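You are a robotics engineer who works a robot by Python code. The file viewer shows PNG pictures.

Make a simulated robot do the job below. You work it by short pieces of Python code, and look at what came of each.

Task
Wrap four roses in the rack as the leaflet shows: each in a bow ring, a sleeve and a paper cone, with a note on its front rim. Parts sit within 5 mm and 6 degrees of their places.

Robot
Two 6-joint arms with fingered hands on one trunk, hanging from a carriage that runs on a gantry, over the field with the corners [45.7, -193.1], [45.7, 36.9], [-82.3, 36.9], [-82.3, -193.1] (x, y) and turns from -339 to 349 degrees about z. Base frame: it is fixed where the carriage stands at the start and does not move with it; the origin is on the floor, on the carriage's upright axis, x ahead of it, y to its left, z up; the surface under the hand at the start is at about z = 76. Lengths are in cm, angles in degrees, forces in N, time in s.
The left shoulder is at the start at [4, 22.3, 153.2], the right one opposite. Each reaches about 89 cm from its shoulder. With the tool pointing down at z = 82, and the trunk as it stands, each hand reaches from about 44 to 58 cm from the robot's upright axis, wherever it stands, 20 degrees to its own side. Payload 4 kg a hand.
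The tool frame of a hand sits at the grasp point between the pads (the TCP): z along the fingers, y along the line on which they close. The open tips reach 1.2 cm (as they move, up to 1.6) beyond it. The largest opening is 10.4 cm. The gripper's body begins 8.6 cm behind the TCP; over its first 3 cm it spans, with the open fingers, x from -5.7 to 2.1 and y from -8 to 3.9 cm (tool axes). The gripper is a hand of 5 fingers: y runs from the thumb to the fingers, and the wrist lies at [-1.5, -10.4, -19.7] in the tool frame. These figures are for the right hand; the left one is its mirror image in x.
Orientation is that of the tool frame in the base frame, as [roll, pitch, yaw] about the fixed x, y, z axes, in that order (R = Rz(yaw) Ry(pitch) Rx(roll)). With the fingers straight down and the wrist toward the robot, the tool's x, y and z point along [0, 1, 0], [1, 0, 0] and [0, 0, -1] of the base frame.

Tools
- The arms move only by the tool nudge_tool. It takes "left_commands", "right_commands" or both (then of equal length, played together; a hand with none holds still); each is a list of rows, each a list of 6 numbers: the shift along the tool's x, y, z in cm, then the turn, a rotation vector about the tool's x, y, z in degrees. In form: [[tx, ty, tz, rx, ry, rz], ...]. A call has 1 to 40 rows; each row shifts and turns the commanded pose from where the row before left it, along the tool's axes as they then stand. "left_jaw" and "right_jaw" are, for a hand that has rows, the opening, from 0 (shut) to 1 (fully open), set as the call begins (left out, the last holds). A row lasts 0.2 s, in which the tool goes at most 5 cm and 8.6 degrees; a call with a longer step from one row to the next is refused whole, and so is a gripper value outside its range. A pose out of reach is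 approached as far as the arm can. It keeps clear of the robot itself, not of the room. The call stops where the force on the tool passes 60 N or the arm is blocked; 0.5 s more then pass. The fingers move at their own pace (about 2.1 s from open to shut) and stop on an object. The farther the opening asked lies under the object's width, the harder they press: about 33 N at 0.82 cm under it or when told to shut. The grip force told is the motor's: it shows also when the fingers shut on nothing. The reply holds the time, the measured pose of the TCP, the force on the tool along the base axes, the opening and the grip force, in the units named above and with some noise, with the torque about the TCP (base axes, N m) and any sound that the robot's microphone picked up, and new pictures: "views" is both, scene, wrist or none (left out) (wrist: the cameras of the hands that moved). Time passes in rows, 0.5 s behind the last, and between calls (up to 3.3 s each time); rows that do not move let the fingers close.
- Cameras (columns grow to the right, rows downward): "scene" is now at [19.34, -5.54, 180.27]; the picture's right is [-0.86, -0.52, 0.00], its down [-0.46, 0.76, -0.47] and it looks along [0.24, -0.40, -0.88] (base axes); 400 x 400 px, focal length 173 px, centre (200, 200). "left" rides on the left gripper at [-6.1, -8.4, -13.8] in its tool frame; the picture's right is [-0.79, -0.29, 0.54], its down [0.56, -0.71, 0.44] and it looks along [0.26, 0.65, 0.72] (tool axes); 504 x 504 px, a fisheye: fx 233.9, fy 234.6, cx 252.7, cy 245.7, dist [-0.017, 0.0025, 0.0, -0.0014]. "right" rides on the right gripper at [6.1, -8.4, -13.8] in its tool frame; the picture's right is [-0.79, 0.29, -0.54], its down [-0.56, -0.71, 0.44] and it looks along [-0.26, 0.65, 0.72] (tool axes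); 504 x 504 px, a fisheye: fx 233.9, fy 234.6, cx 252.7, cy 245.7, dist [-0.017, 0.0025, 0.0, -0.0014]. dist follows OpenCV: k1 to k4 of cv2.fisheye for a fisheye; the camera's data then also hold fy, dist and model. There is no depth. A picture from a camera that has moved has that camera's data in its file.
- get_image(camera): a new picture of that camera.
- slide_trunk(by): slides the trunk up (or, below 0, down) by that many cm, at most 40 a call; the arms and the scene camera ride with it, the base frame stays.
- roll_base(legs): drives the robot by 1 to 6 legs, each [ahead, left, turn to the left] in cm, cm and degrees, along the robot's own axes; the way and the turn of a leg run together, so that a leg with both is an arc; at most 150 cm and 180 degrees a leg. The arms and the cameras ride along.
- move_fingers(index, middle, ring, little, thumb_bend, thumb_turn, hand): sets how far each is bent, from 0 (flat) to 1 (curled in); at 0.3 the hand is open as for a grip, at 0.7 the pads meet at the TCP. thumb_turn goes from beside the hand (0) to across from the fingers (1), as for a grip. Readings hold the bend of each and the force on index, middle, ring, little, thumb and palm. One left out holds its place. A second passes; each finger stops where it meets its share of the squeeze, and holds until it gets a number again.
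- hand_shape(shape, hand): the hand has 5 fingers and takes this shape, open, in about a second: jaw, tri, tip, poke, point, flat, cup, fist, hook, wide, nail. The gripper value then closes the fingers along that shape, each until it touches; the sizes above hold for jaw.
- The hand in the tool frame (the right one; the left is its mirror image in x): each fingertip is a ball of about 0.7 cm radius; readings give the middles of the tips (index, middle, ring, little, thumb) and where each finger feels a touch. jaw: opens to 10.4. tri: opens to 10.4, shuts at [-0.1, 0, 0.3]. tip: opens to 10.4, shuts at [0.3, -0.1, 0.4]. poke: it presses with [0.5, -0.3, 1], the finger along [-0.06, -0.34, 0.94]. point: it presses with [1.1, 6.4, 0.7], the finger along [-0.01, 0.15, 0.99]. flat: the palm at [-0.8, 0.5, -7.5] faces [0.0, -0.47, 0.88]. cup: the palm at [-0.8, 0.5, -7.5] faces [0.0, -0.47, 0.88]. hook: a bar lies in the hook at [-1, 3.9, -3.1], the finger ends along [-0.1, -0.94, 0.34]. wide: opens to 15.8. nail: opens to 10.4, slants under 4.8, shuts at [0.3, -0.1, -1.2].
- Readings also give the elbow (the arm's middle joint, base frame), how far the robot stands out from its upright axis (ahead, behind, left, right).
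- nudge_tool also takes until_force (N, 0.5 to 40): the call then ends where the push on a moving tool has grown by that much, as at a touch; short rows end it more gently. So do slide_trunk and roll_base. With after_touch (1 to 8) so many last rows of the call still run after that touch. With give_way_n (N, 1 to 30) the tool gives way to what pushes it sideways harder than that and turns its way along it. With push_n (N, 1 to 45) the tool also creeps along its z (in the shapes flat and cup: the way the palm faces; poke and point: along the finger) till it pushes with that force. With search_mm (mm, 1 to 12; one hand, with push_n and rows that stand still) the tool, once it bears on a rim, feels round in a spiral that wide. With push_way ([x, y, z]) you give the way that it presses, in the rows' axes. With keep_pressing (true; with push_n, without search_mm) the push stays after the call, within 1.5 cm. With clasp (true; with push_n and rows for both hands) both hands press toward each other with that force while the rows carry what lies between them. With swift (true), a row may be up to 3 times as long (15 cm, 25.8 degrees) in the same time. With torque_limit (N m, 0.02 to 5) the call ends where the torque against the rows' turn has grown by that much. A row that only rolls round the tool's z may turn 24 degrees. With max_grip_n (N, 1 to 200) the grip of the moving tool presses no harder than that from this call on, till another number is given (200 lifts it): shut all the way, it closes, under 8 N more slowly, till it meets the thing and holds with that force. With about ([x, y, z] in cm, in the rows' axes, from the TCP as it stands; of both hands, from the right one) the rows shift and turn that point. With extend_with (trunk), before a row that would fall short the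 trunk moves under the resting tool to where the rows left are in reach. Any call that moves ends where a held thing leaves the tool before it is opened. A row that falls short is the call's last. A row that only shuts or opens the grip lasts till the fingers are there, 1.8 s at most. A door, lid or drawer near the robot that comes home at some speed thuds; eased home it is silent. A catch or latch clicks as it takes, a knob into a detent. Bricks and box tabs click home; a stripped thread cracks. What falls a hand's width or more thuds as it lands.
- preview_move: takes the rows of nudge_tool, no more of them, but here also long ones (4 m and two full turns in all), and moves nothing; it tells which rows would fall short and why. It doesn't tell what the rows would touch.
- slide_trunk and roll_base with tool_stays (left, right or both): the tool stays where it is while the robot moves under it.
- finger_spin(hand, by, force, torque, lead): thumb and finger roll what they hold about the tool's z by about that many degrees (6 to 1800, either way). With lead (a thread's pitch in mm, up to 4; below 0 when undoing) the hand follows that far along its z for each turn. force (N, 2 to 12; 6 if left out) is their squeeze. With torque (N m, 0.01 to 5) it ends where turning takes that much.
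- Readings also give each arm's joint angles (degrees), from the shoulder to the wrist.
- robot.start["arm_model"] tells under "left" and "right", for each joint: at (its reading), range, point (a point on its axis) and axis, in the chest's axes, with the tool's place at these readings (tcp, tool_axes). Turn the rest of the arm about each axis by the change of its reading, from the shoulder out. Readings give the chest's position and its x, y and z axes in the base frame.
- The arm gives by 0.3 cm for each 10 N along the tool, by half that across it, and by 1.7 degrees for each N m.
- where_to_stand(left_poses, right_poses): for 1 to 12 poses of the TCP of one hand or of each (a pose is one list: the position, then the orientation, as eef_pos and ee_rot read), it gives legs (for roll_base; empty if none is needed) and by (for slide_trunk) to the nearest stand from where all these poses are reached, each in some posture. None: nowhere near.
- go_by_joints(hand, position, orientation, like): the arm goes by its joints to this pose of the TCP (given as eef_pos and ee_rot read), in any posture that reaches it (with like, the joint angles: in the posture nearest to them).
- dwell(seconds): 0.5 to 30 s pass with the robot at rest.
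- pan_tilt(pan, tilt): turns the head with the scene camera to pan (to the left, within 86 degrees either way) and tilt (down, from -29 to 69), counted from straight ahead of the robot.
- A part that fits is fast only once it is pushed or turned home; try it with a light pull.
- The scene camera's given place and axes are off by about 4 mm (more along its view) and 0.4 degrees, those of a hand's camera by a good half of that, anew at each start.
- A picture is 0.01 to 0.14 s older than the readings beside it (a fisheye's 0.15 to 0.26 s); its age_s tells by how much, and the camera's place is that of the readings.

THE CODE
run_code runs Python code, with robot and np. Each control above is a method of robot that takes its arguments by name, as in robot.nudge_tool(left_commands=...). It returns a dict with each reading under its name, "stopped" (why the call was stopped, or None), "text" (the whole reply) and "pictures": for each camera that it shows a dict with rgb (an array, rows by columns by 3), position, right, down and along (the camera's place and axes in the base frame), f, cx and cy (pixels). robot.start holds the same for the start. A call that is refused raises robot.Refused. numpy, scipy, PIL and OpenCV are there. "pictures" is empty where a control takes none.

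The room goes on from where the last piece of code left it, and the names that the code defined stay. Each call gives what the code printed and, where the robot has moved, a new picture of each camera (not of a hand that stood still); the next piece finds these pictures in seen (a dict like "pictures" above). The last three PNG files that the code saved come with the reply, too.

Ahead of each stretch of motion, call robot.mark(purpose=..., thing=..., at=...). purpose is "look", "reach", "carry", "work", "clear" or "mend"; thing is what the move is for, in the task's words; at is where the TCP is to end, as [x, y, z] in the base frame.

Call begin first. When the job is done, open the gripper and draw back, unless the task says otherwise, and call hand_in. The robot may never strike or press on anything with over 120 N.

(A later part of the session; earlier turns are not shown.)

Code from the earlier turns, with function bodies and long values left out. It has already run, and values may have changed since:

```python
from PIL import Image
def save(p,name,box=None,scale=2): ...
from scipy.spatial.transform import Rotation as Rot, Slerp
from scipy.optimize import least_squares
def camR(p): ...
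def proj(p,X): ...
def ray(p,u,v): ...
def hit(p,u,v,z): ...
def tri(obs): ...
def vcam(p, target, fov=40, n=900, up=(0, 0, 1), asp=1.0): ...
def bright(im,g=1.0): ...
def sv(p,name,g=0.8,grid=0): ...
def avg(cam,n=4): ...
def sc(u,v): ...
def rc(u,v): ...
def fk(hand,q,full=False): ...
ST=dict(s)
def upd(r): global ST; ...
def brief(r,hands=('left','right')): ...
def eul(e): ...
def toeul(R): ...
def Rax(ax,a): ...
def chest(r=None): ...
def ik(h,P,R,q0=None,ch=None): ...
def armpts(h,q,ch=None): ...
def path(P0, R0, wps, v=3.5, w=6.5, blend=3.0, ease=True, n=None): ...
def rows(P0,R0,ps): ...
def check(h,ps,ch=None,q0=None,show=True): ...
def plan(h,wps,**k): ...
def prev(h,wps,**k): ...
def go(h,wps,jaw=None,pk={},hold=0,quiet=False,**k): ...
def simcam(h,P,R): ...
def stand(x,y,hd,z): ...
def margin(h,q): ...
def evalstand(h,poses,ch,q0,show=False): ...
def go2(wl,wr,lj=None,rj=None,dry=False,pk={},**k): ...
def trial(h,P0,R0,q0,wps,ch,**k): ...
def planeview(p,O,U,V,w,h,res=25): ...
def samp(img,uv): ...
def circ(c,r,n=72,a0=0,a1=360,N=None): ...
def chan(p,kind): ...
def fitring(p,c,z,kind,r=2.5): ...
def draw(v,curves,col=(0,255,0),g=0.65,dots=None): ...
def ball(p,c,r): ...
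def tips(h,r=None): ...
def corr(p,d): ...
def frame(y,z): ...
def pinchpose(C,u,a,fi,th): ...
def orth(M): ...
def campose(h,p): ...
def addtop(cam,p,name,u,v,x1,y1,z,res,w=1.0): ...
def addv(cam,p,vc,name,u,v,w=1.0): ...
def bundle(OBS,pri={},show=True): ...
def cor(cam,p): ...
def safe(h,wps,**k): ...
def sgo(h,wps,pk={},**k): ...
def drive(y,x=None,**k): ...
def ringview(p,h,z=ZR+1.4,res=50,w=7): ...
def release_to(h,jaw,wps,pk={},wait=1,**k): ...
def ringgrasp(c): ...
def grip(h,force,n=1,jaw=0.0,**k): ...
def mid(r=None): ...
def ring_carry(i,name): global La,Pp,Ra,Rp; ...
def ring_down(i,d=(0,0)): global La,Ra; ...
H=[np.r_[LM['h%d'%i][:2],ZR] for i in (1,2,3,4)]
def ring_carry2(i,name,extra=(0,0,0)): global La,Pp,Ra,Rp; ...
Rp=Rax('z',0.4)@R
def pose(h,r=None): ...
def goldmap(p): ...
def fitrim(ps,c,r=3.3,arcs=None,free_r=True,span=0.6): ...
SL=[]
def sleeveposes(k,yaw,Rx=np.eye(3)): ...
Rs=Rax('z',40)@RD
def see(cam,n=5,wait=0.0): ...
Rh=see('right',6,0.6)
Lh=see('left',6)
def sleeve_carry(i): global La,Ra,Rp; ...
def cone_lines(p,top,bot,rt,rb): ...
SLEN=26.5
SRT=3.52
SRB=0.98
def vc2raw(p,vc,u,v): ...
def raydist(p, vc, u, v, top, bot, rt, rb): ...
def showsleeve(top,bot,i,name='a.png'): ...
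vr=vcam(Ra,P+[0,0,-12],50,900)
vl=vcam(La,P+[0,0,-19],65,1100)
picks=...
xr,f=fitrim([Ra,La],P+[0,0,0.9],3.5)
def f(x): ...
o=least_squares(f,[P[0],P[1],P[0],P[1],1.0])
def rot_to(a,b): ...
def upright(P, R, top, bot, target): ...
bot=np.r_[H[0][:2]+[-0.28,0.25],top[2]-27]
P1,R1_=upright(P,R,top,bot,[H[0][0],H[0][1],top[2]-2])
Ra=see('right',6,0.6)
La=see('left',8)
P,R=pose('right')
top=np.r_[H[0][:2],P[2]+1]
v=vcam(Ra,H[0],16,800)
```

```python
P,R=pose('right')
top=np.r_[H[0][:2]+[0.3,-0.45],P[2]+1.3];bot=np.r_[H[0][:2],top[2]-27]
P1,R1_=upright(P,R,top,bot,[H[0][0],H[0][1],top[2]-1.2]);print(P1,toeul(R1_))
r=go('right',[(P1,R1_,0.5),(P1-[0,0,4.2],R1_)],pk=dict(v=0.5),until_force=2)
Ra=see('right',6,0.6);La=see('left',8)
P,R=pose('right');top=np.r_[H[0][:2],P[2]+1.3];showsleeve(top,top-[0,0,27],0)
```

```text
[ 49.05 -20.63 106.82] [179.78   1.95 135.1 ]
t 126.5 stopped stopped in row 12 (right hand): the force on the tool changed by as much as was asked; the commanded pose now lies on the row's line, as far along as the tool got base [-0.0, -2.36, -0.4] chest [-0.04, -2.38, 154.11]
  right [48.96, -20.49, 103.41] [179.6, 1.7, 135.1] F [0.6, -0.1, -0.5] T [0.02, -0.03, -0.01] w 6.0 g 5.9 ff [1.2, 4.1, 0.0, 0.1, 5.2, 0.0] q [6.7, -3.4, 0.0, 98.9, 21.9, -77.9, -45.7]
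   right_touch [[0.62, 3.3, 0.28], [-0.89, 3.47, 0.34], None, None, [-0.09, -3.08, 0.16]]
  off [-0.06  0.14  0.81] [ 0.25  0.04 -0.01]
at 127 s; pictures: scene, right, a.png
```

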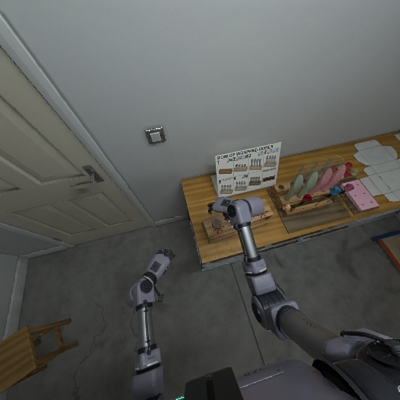

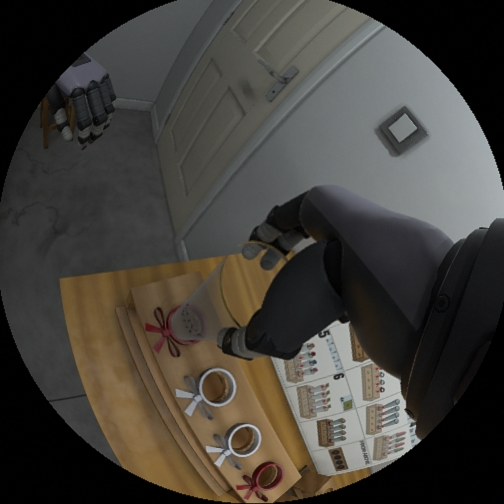

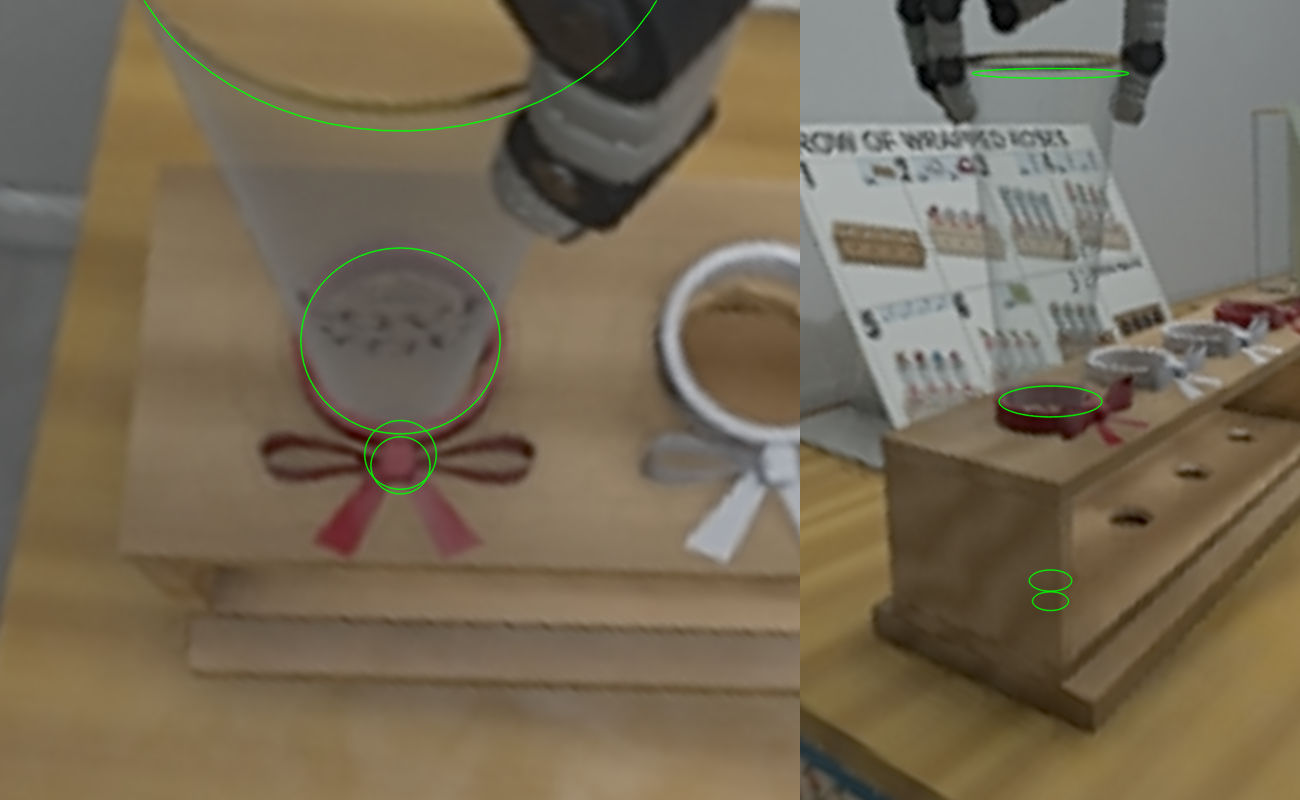

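```python
def sleeve_next(k,name='a.png'):
    global Rh,Lh
    P,R=pose('right');by=ST['robot x, y, heading'][1]
    robot.mark(purpose='clear',thing='sleeve',at=[62,round(by-27,1),110])
    release_to('right',0.88,[(P+[0,0,4.5],R,1.5),([56,P[1]-4,110.5],R,4),([62.5,by-27,110],Rs)],wait=2)
    robot.mark(purpose='reach',thing='sleeve',at=[round(SL[k][0],1),round(SL[k][1],1),103])
    drive(SL[k][1]+27)
    sgo('right',[([SL[k][0],SL[k][1],107],Rs)],pk=dict(v=1.5))
    Rh=see('right',6,0.6);Lh=see('left',8)
    P,R=pose('right');T=np.array(ST['right_fingertips'])@R.T+P
    v=vcam(Rh,SL[k][:3],50,700);i1=draw(v,[circ(SL[k][:3],3.5)]+[ball(v,T[i],.7) for i in(0,1,4)],g=0.75)
    v=vcam(Lh,SL[k][:3]-[0,0,8],36,700);i2=draw(v,[circ(SL[k][:3],3.5)]+[ball(v,T[i],.7) for i in(0,1,4)],g=0.75)
    Image.fromarray(np.hstack([i1,i2])).save(name)
sleeve_next(1)
v=vcam(Lh,H[0]+[0,-4,-2],70,900);sv(v,'b.png',0.7)
```

```text
right 8 rows; err 0.0 qmin [  7.  -4.   0.  73.  21. -85. -45.] qmax [ 32.   8.   0. 104.  32. -78. -41.] maxstep 7.8 end [ 32.   8.   0.  73.  32. -78. -42.]
t 130.0 stopped None base [-0.0, -2.36, -0.4] chest [-0.03, -2.39, 154.12]
  right [62.42, -29.59, 110.04] [-180.0, 0.0, 130.0] F [-0.3, 0.3, 0.6] T [0.0, 0.05, -0.01] w 9.17 g 0.1 ff [0.0, 0.0, 0.0, 0.0, 0.0, 0.0] q [31.9, 8.4, 0.0, 73.6, 32.1, -77.8, -42.0]
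drive [-0.02, -50.84, -0.7] None 133.1
right 4 rows; err 0.0 qmin [ 32.   7.   0.  66.  32. -77. -46.] qmax [ 33.   8.   0.  72.  32. -72. -43.] maxstep 2.9 end [ 33.   7.   0.  66.  32. -72. -46.]
t 134.3 stopped None base [-0.02, -50.88, -0.7] chest [0.05, -51.01, 154.22]
  right [63.19, -77.93, 107.04] [180.0, 0.0, 130.3] F [0.3, -1.0, 0.3] T [0.02, 0.02, -0.03] w 9.17 g 0.1 ff [0.1, 0.0, 0.0, 0.0, 0.0, 0.0] q [33.5, 7.5, 0.0, 65.5, 32.3, -72.5, -45.9]
  off [-0.04 -0.04 -0.06] [-0.04 -0.03  0.24]
at 134 s; pictures: scene, right, left, a.png, b.png
```

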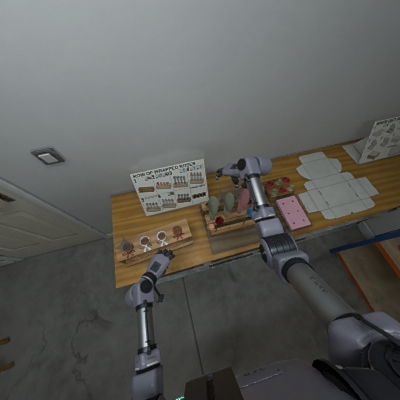

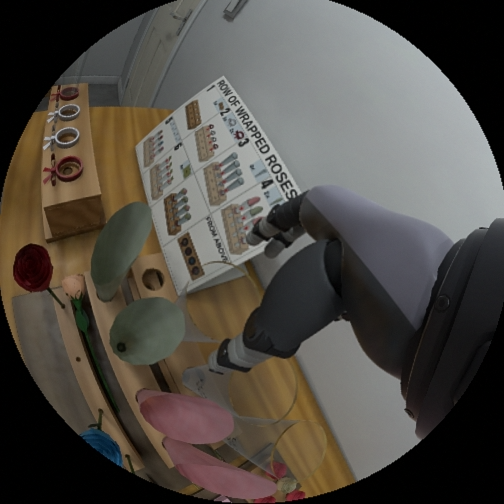

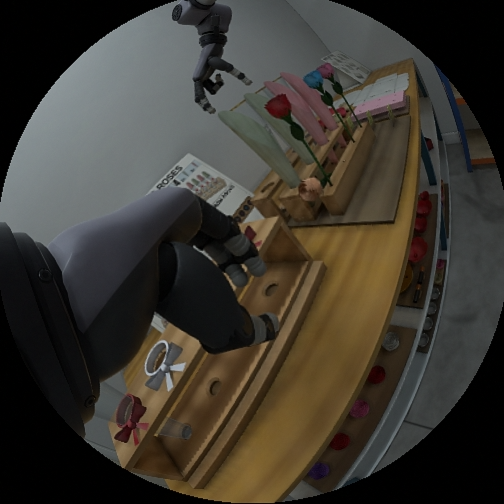

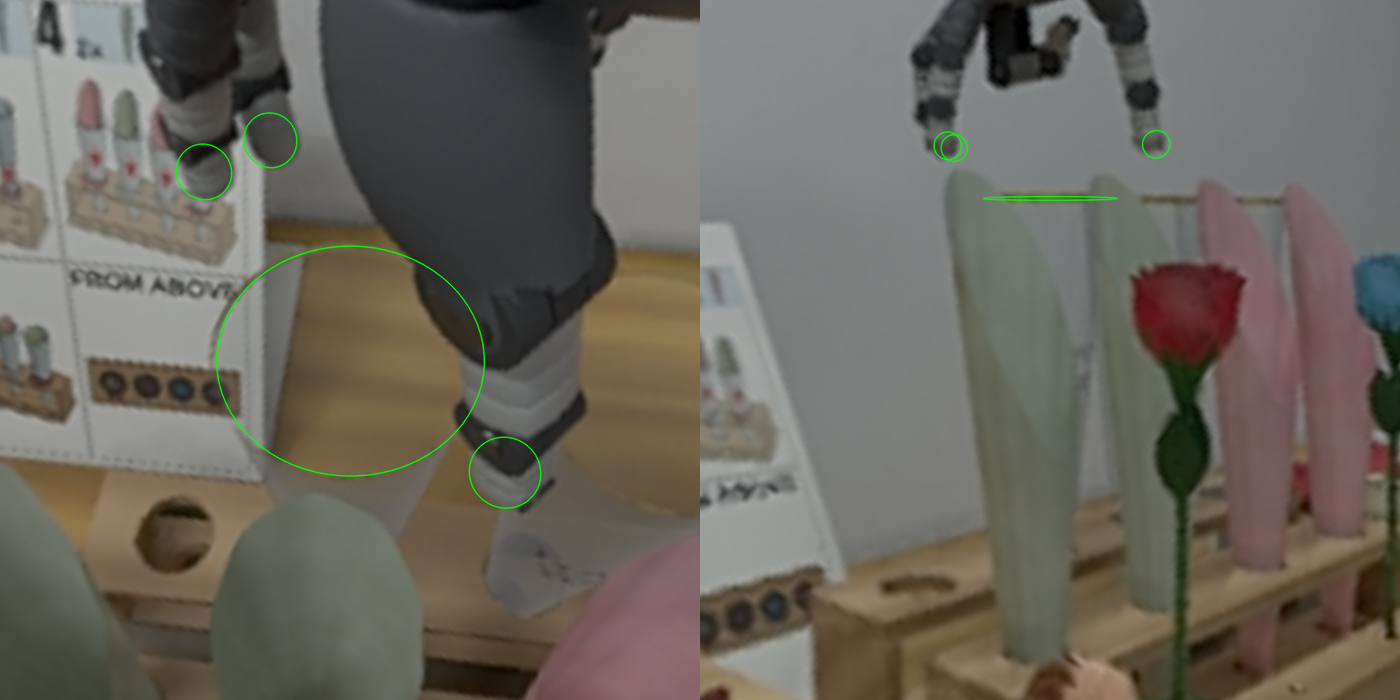

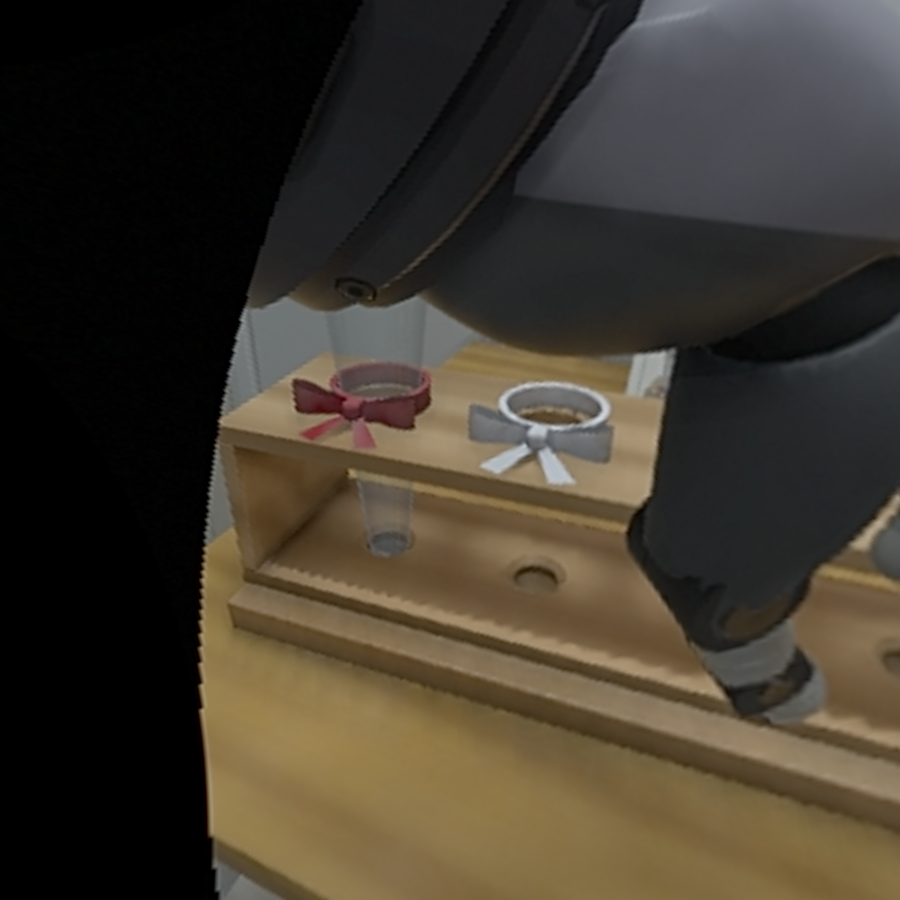

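```python
def drive(y,x=0.0,**k):
    bx,by,hd=ST['robot x, y, heading'];d=Rax('z',-hd)@np.array([x-bx,y-by,0])
    r=upd(robot.roll_base(legs=[[float(d[0]),float(d[1]),float(-hd) if abs(hd)>0.4 else 0.0]],**k));print('drive',r['robot x, y, heading'],r['stopped'],r['clock']);return r
def sleeve_grip(c):
    Pg=np.array([c[0]-0.15,c[1],102.95])
    go('right',[(Pg+[0,0,2],Rs,1),(Pg,Rs)],pk=dict(v=1.5))
    r=grip('right',6,n=6);print(r['right_fingertips'])
    assert 5.5<r['right_width']<7.2 and r['right_finger forces'][4]>3
def hoverviews(i):
    global vr,vl
    P,R=pose('right');top=P+[0.4,-0.15,1.35];bot=np.r_[H[i][:2],top[2]-27.2]
    vr=vcam(Ra,bot,14,700);i1=draw(vr,[circ(bot,0.95),circ(H[i]+[0,0,1.25],2.42),circ([H[i][0],H[i][1],79.0],1.15)],g=0.8)
    vt=vcam(Ra,top,36,700);i3=draw(vt,[circ(top,3.52)],g=0.8)
    Image.fromarray(np.hstack([i1,i3])).save('a.png')
    vl=vcam(La,(top+bot)/2-[0,0,3],55,1100);i2=draw(vl,cone_lines(vl,top,bot,SRT,SRB)+[circ(H[i]+[0,0,1.25],2.6),circ([H[i][0],H[i][1],79.0],1.15)],g=0.7)
    sv(np.hstack([i2[:,350:750],bright(vl['rgb'],0.7)[:,350:750]]),'b.png',1)
sleeve_grip([63.2,-77.85])
sleeve_carry(1);hoverviews(1)
```

```text
t 135.7 stopped None base [-0.02, -50.88, -0.7] chest [0.05, -51.0, 154.22]
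  right [63.09, -77.68, 103.06] [179.9, 0.0, 129.8] F [-0.6, -0.5, 0.3] T [-0.03, 0.03, 0.01] w 9.17 g 0.1 ff [0.1, 0.1, 0.0, 0.0, 0.0, 0.0] q [34.0, 6.8, 0.0, 57.8, 32.8, -66.0, -49.3]
  off [0.02 0.05 0.09] [-0.01 -0.08 -0.26]
t 138.3 stopped None base [-0.02, -50.88, -0.7] chest [0.05, -51.0, 154.22]
  right [63.08, -77.71, 103.07] [180.0, 0.1, 129.8] F [1.2, -1.0, -0.1] T [-0.01, 0.02, -0.01] w 6.27 g 5.6 ff [2.7, 2.9, 0.0, 0.0, 5.4, 0.1] q [33.9, 6.8, 0.0, 57.9, 32.8, -66.0, -49.3]
   left_mean force [-0.05, 0.02, 0.23]
   right_mean force [-0.18, 0.06, -0.01]
   right_touch [[0.75, 3.42, 0.39], [-0.85, 3.25, 0.36], None, None, [-0.11, -3.42, 0.32]]
[[0.78, 3.76, 0.4], [-0.97, 3.85, 0.42], [-2.76, -0.54, -6.49], [-4.24, -0.9, -6.88], [-0.08, -4.04, 0.29]]
right 9 rows; err 0.0 qmin [ 33.  -3.   0.  61.  23. -91. -48.] qmax [ 36.   8.   0.  83.  32. -68. -36.] maxstep 5.2 end [ 36.  -3.   0.  83.  23. -91. -38.]
t 140.6 stopped None base [-0.02, -50.88, -0.7] chest [0.04, -51.01, 154.22]
  right [62.52, -68.84, 118.52] [179.7, -0.2, 135.1] F [-0.2, 0.1, 0.6] T [0.02, 0.01, -0.01] w 6.29 g 6.0 ff [2.6, 2.7, 0.0, 0.1, 5.3, 0.0] q [35.9, -2.8, 0.0, 83.3, 23.0, -91.1, -38.0]
   right_touch [[0.65, 3.44, 0.38], [-0.87, 3.32, 0.4], None, None, [-0.06, -3.44, 0.31]]
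  off [0.02 0.03 0.01] [0.35 0.02 0.01]
drive [-0.01, -11.91, 0.2] None 143.3
right 7 rows; err 0.0 qmin [  17.   -4.    0.   86.   21. -101.  -38.] qmax [ 34.  -3.   0. 113.  23. -92. -35.] maxstep 6.0 end [  17.   -4.    0.  113.   21. -101.  -35.]
t 145.1 stopped None base [-0.02, -11.87, 0.2] chest [-0.27, -12.2, 154.1]
  right [50.23, -29.71, 117.5] [-179.9, 0.0, 135.0] F [-0.1, -0.3, 0.4] T [0.0, 0.03, 0.05] w 6.31 g 6.1 ff [2.8, 2.5, 0.0, 0.0, 5.1, 0.0] q [16.6, -4.1, 0.0, 112.9, 21.4, -100.9, -35.1]
   right_touch [[0.69, 3.34, 0.41], [-0.96, 3.36, 0.45], None, None, [0.0, -3.41, 0.31]]
  off [0.   0.06 0.02] [-0.04  0.06 -0.03]
at 145 s; pictures: scene, right, left, a.png, b.png
```

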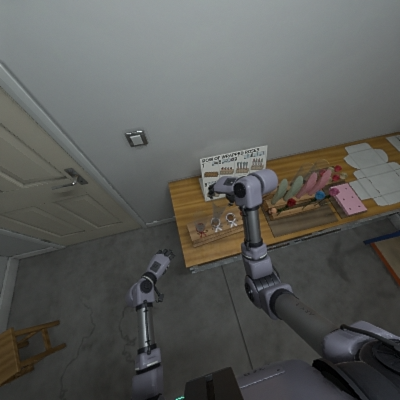

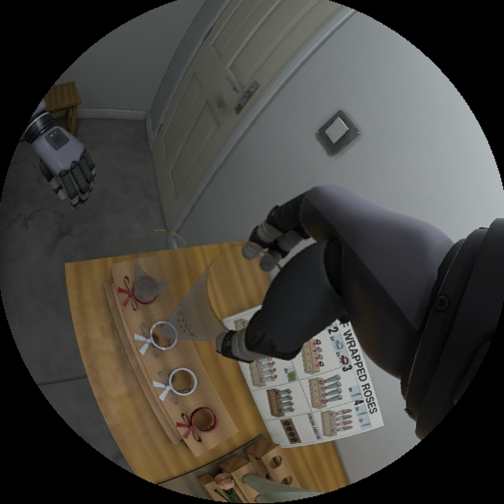

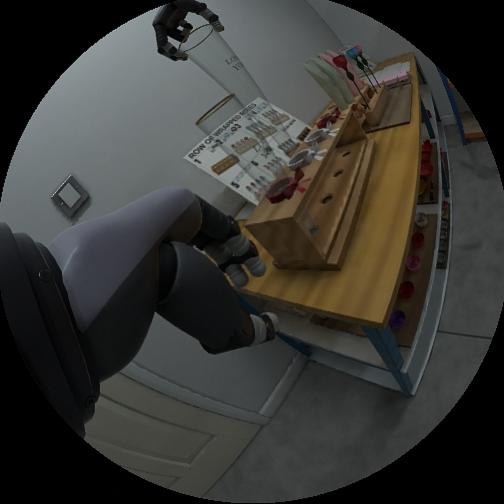

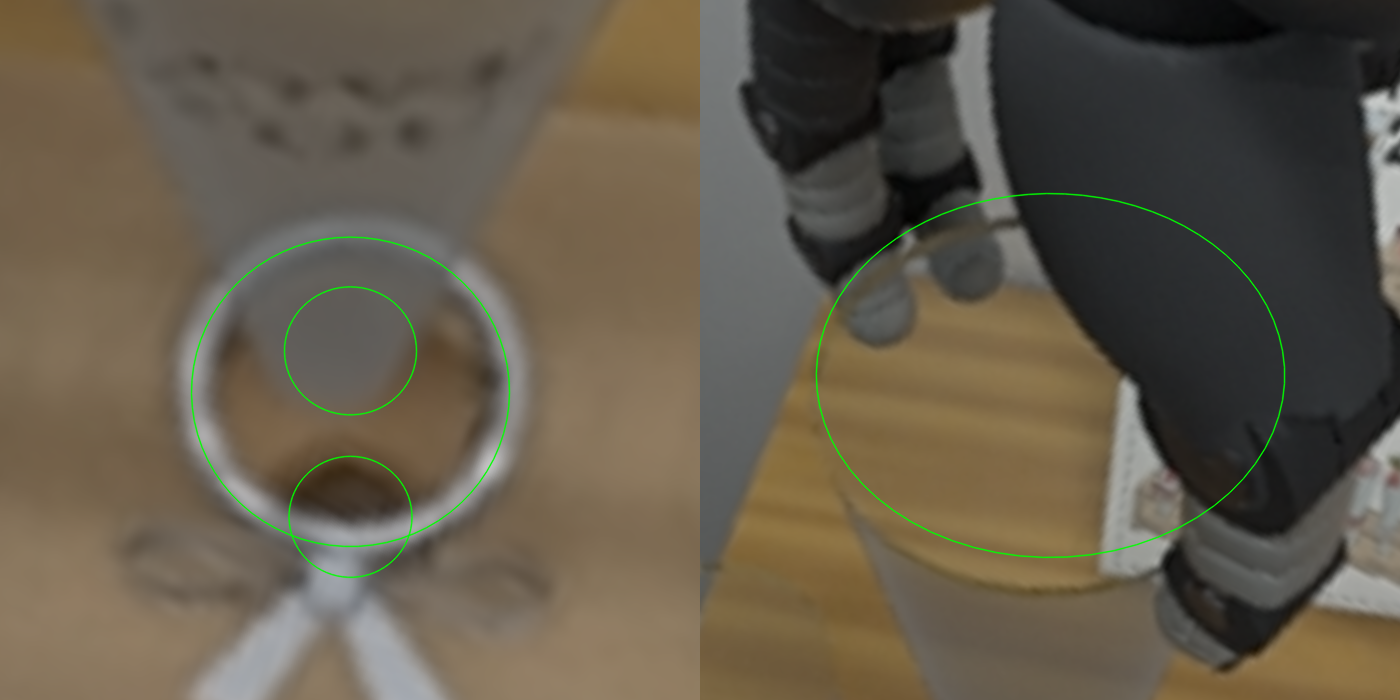

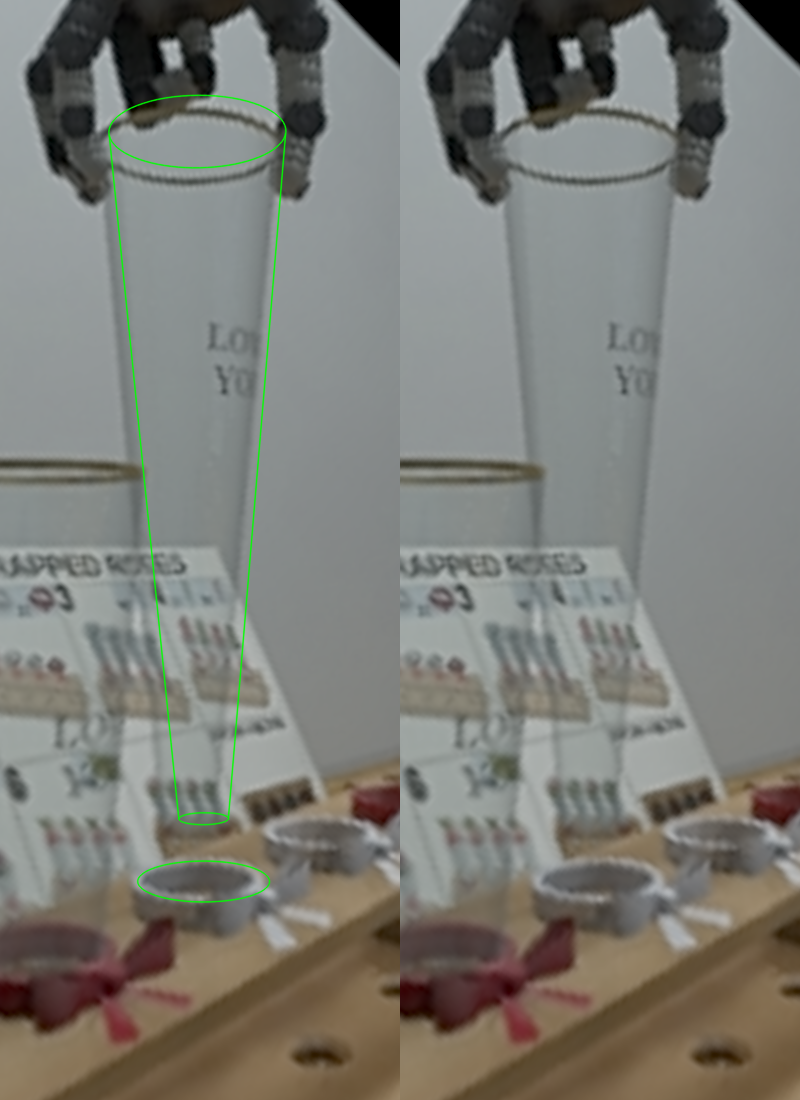

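```python
def sleeve_down(i,dtop,dbot,zr):
    global Ra,La
    P,R=pose('right')
    top=np.r_[H[i][:2]+dtop,P[2]+zr];bot=np.r_[H[i][:2]+dbot,top[2]-27.2]
    P1,R1_=upright(P,R,top,bot,[H[i][0],H[i][1],top[2]-2]);Pe=P1.copy();Pe[2]=105.1-zr
    ps=path(P,R,[(P1,R1_,0.5),(Pe+[0,0,2.5],R1_)],v=1.6,ease=False)+[(Pe+[0,0,d],R1_) for d in (1.8,1.2,0.8,0.45,0.2,0)]
    r=upd(robot.nudge_tool(right_commands=rows(P,R,ps)));brief(r,('right',))
    Ra=see('right',5,0.5);La=see('left',8)
    top=np.r_[H[i][:2],105.25];bot=top-[0,0,27.2]
    vt=vcam(Ra,top-[0,0,5],55,800);i3=draw(vt,[circ(top,3.52),circ(H[i]+[0,0,1.25],2.42)],g=0.8)
    vl=vcam(La,(top+bot)/2,48,800);i2=draw(vl,[circ(top,3.52)],g=0.6)
    Image.fromarray(np.hstack([i3,i2[:,150:650]])).save('a.png')
sleeve_down(1,[0.15,-0.05],[0.22,0.25],0.85)
```

```text
t 148.0 stopped None base [-0.02, -11.87, 0.2] chest [-0.26, -12.2, 154.1]
  right [50.2, -29.71, 104.09] [-179.5, 0.1, 134.9] F [0.1, 0.2, 0.2] T [0.05, -0.01, -0.01] w 6.11 g 6.3 ff [2.8, 3.1, 0.0, 0.1, 5.6, 0.1] q [9.8, -3.3, 0.0, 96.4, 21.9, -79.7, -44.0]
   right_touch [[0.73, 3.3, 0.4], [-0.91, 3.29, 0.34], None, None, [-0.13, -3.36, 0.19]]
at 148 s; pictures: scene, right, a.png
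```

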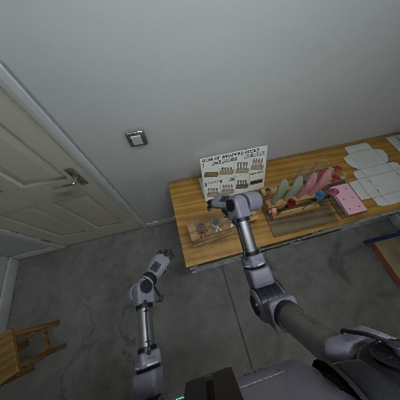

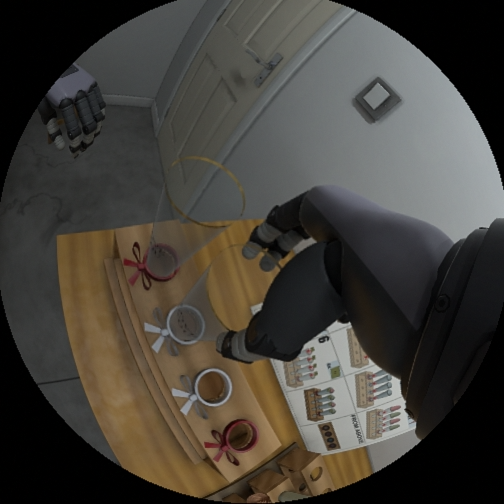

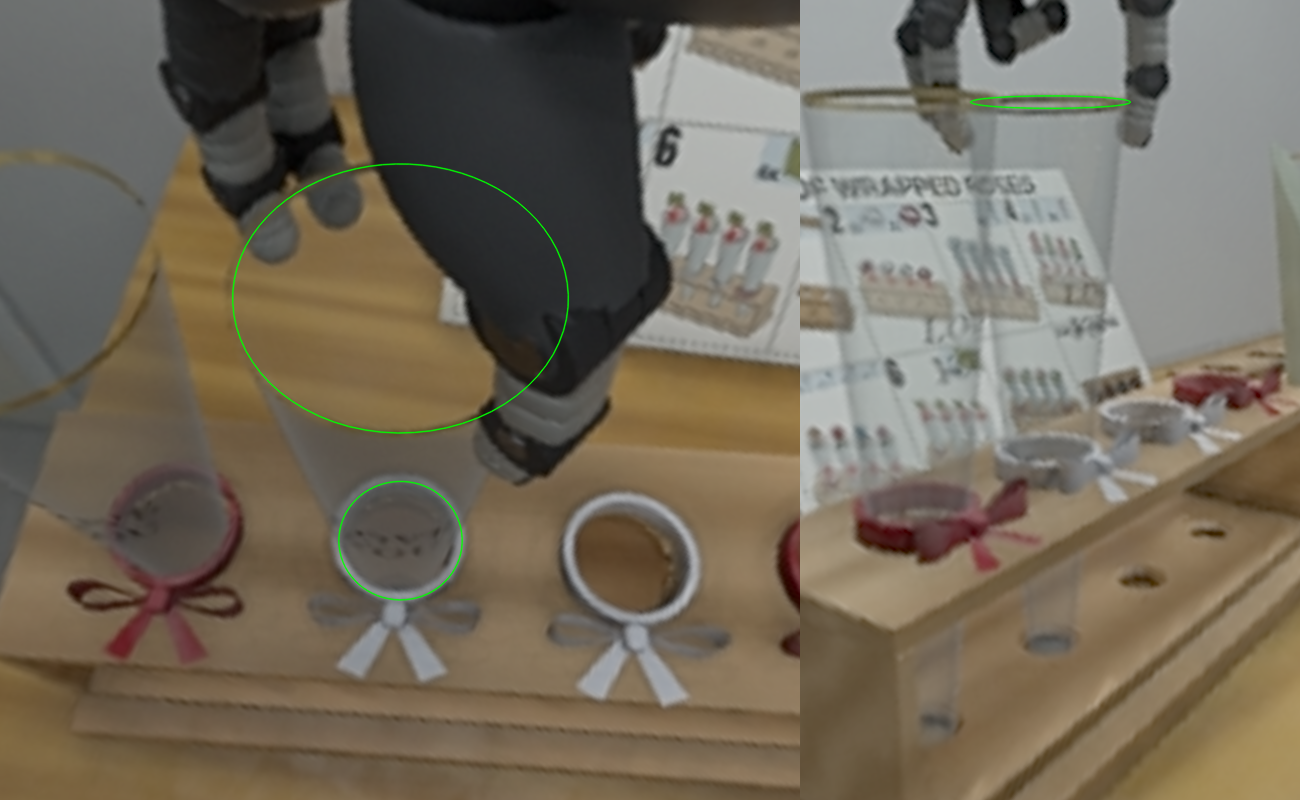

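```python
sleeve_next(2)
```

```text
right 8 rows; err 0.0 qmin [ 10.  -4.   0.  73.  21. -87. -43.] qmax [ 32.   8.   0. 102.  32. -78. -40.] maxstep 7.0 end [ 32.   8.   0.  73.  32. -78. -42.]
t 151.7 stopped None base [-0.02, -11.87, 0.2] chest [-0.26, -12.21, 154.1]
  right [62.3, -38.9, 110.01] [-179.8, 0.1, 130.0] F [0.6, 0.1, 0.1] T [0.01, -0.01, 0.03] w 9.07 g 0.2 ff [0.1, 0.0, 0.0, 0.1, 0.1, 0.0] q [32.0, 8.4, 0.0, 73.4, 31.9, -77.9, -41.7]
drive [0.07, -60.16, 0.4] None 154.6
right 4 rows; err 0.0 qmin [ 32.   8.   0.  67.  32. -77. -45.] qmax [ 33.   8.   0.  72.  32. -72. -42.] maxstep 2.2 end [ 33.   8.   0.  67.  32. -72. -45.]
t 155.8 stopped None base [0.07, -60.21, 0.4] chest [-0.28, -60.17, 154.14]
  right [63.06, -86.41, 107.13] [-179.9, 0.0, 130.2] F [0.8, 0.3, 0.3] T [0.02, 0.02, 0.0] w 9.07 g 0.1 ff [0.0, 0.0, 0.0, 0.1, 0.1, 0.0] q [32.8, 7.5, 0.0, 66.9, 31.7, -72.9, -44.6]
  off [ 0.02 -0.09  0.1 ] [-0.09  0.14  0.17]
at 156 s; pictures: scene, right, left, a.png
```

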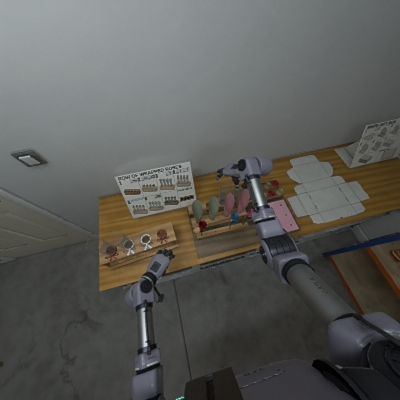

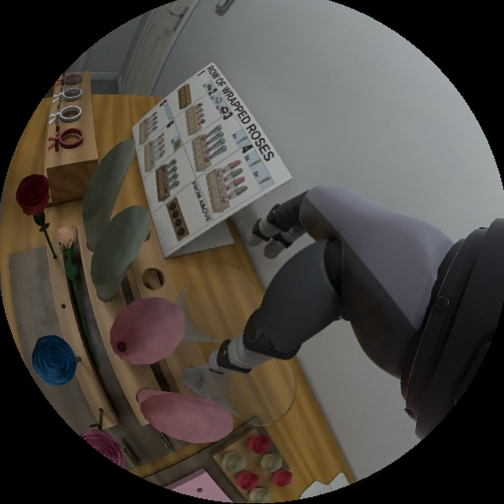

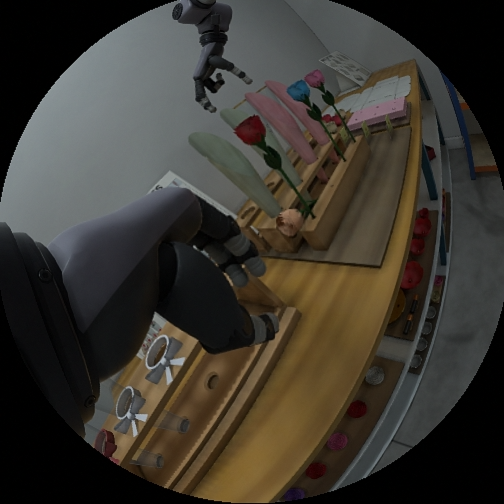

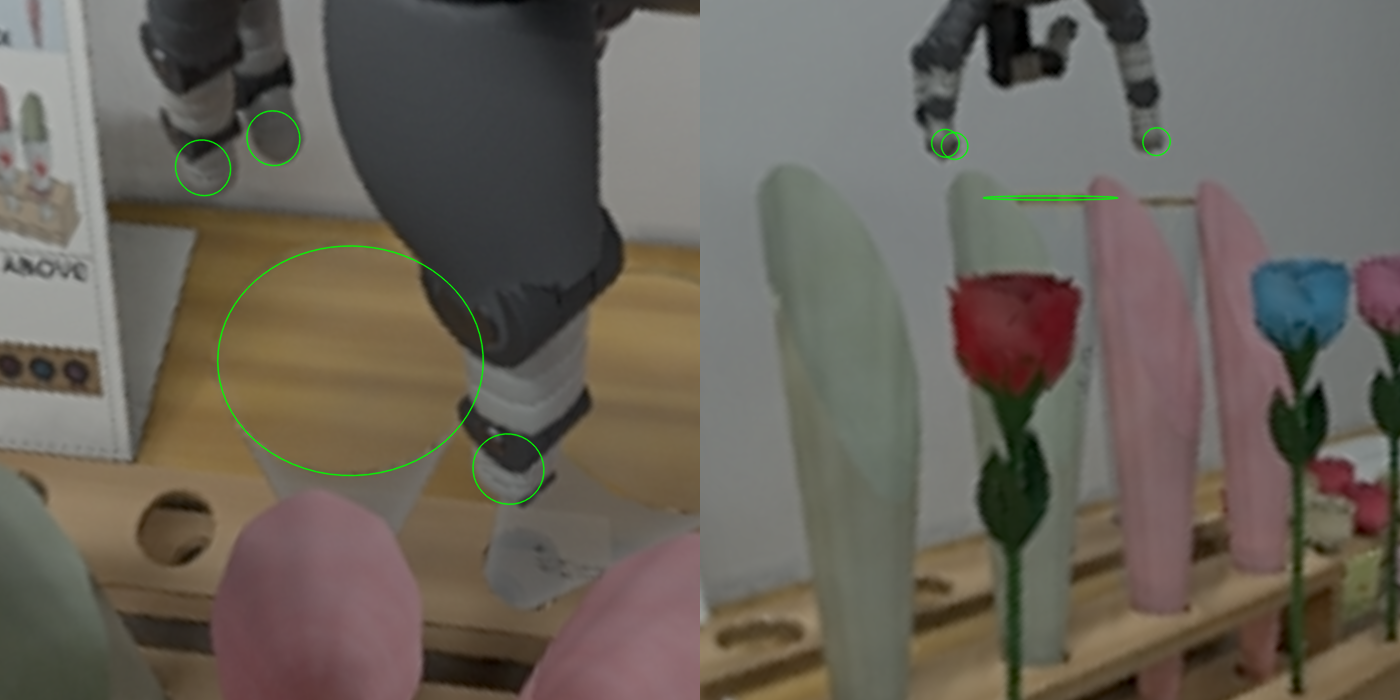

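```python
def hoverviews(i):
    global vr,vl
    P,R=pose('right');top=np.r_[H[i][:2],P[2]+0.87];bot=np.r_[H[i][:2],top[2]-27.2]
    vr=vcam(Ra,bot,14,700);i1=draw(vr,[circ(bot,0.95),circ(H[i]+[0,0,1.25],2.42),circ([H[i][0],H[i][1],79.0],1.15)],g=0.8)
    vt=vcam(Ra,top,36,700);i3=draw(vt,[circ(top,3.52)],g=0.8)
    Image.fromarray(np.hstack([i1,i3])).save('a.png')
    vl=vcam(La,(top+bot)/2-[0,0,3],55,1100);i2=draw(vl,cone_lines(vl,top,bot,SRT,SRB)+[circ(H[i]+[0,0,1.25],2.6),circ([H[i][0],H[i][1],79.0],1.15)],g=0.7)
    sv(np.hstack([i2[:,350:750],bright(vl['rgb'],0.7)[:,350:750]]),'b.png',1)
sleeve_grip([63.03,-86.3])
sleeve_carry(2);hoverviews(2)
```

```text
t 157.3 stopped None base [0.07, -60.21, 0.4] chest [-0.28, -60.17, 154.14]
  right [62.81, -86.2, 102.92] [179.8, -0.2, 129.7] F [-0.3, -0.3, 1.2] T [0.03, 0.01, 0.02] w 9.07 g 0.1 ff [0.0, 0.0, 0.1, 0.0, 0.1, 0.0] q [33.0, 7.0, 0.0, 59.2, 32.9, -66.1, -48.3]
  off [-0.04  0.03  0.01] [ 0.31 -0.01 -0.36]
t 159.6 stopped None base [0.07, -60.21, 0.4] chest [-0.28, -60.17, 154.14]
  right [62.8, -86.21, 102.92] [179.8, -0.2, 129.7] F [-0.4, -0.9, 0.3] T [-0.03, -0.01, 0.01] w 6.28 g 5.9 ff [3.0, 2.7, 0.1, 0.0, 5.6, 0.1] q [33.0, 7.0, 0.0, 59.3, 32.9, -66.1, -48.3]
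   left_mean force [-0.09, -0.08, -0.07]
   right_mean force [-0.12, -0.12, 0.13]
   right_touch [[0.67, 3.38, 0.44], [-0.9, 3.42, 0.42], None, None, [-0.17, -3.26, 0.29]]
[[0.91, 3.94, 0.31], [-0.96, 3.98, 0.4], [-2.63, -0.72, -6.2], [-4.16, -0.91, -6.77], [-0.05, -3.79, 0.27]]
right 9 rows; err 0.0 qmin [ 32.  -2.   0.  62.  23. -91. -47.] qmax [ 36.   8.   0.  84.  32. -68. -35.] maxstep 5.0 end [ 36.  -2.   0.  83.  23. -91. -38.]
t 161.9 stopped None base [0.07, -60.21, 0.4] chest [-0.28, -60.17, 154.14]
  right [62.4, -78.18, 118.4] [-179.8, 0.2, 135.2] F [-0.2, 0.4, 0.3] T [0.0, -0.01, 0.0] w 6.31 g 5.4 ff [3.3, 2.7, 0.0, 0.0, 6.0, 0.1] q [35.6, -1.9, 0.0, 83.8, 23.0, -91.2, -38.0]
   right_touch [[0.76, 3.4, 0.4], [-0.9, 3.37, 0.35], None, None, [-0.1, -3.38, 0.25]]
  off [-0.12 -0.01 -0.1 ] [-0.25  0.01  0.14]
drive [-0.16, -20.76, 0.2] None 164.6
right 7 rows; err 0.0 qmin [  18.   -4.    0.   86.   22. -101.  -38.] qmax [ 34.  -2.   0. 112.  23. -92. -35.] maxstep 5.6 end [  18.   -4.    0.  112.   22. -101.  -35.]
t 166.3 stopped None base [-0.16, -20.71, 0.2] chest [-0.08, -20.95, 154.12]
  right [50.86, -38.82, 117.49] [-179.8, 0.2, 135.1] F [0.1, 0.0, 0.1] T [0.0, 0.0, -0.01] w 6.19 g 5.8 ff [3.2, 2.7, 0.0, 0.0, 5.5, 0.0] q [17.4, -3.9, 0.0, 111.7, 21.4, -100.5, -35.4]
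   right_touch [[0.7, 3.37, 0.4], [-0.87, 3.42, 0.38], None, None, [-0.04, -3.28, 0.14]]
  off [-0.09  0.01  0.01] [-0.29 -0.01  0.04]
at 166 s; pictures: scene, right, left, a.png, b.png
```

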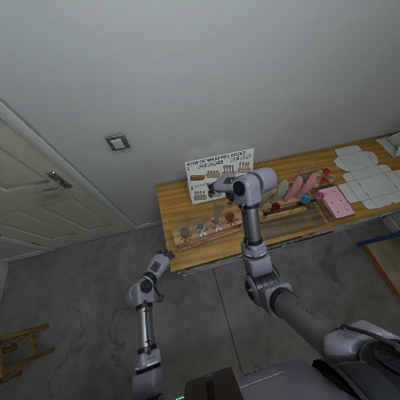

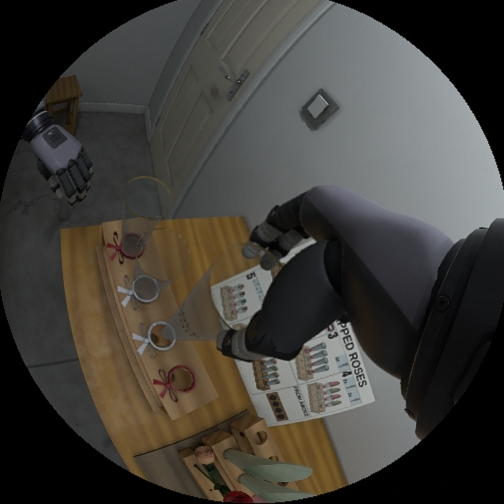

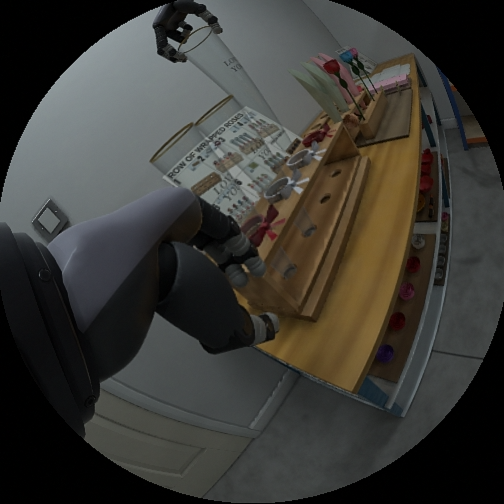

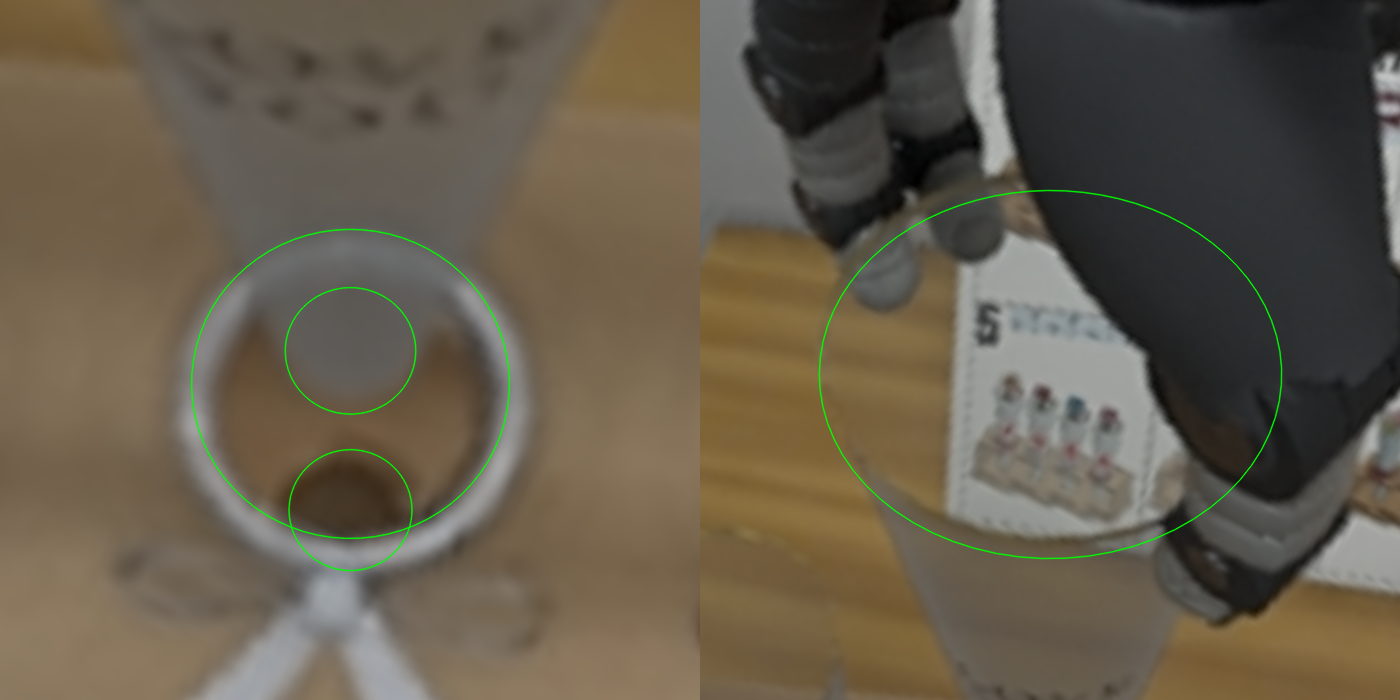

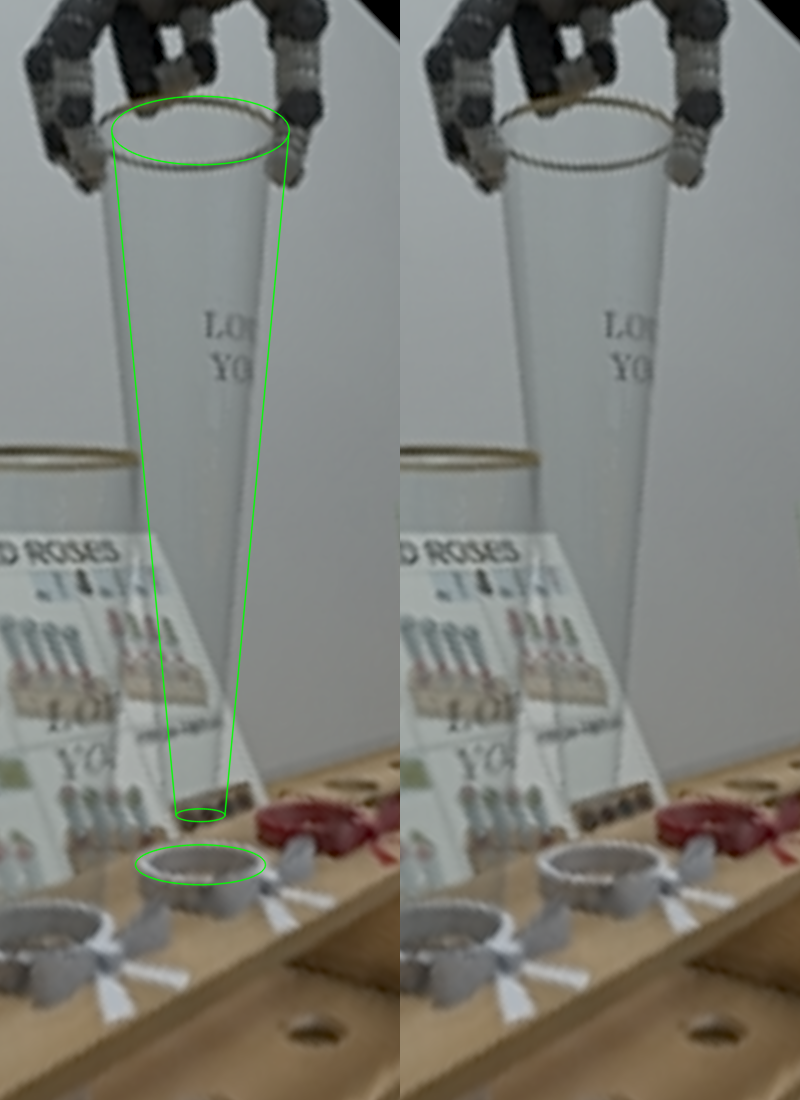

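```python
sleeve_down(2,[0.5,-0.12],[0.43,-0.05],0.9)
```

```text
t 169.3 stopped None base [-0.16, -20.71, 0.2] chest [-0.08, -20.95, 154.12]
  right [50.47, -38.56, 104.25] [-179.8, 0.2, 135.1] F [0.8, 0.2, -0.2] T [0.0, -0.04, -0.01] w 6.25 g 5.9 ff [3.0, 2.4, 0.0, 0.0, 5.5, 0.1] q [10.0, -3.2, 0.0, 96.2, 22.3, -79.5, -44.1]
   right_touch [[0.66, 3.41, 0.32], [-0.9, 3.41, 0.4], None, None, [-0.1, -3.31, 0.3]]
at 169 s; pictures: scene, right, a.png
```

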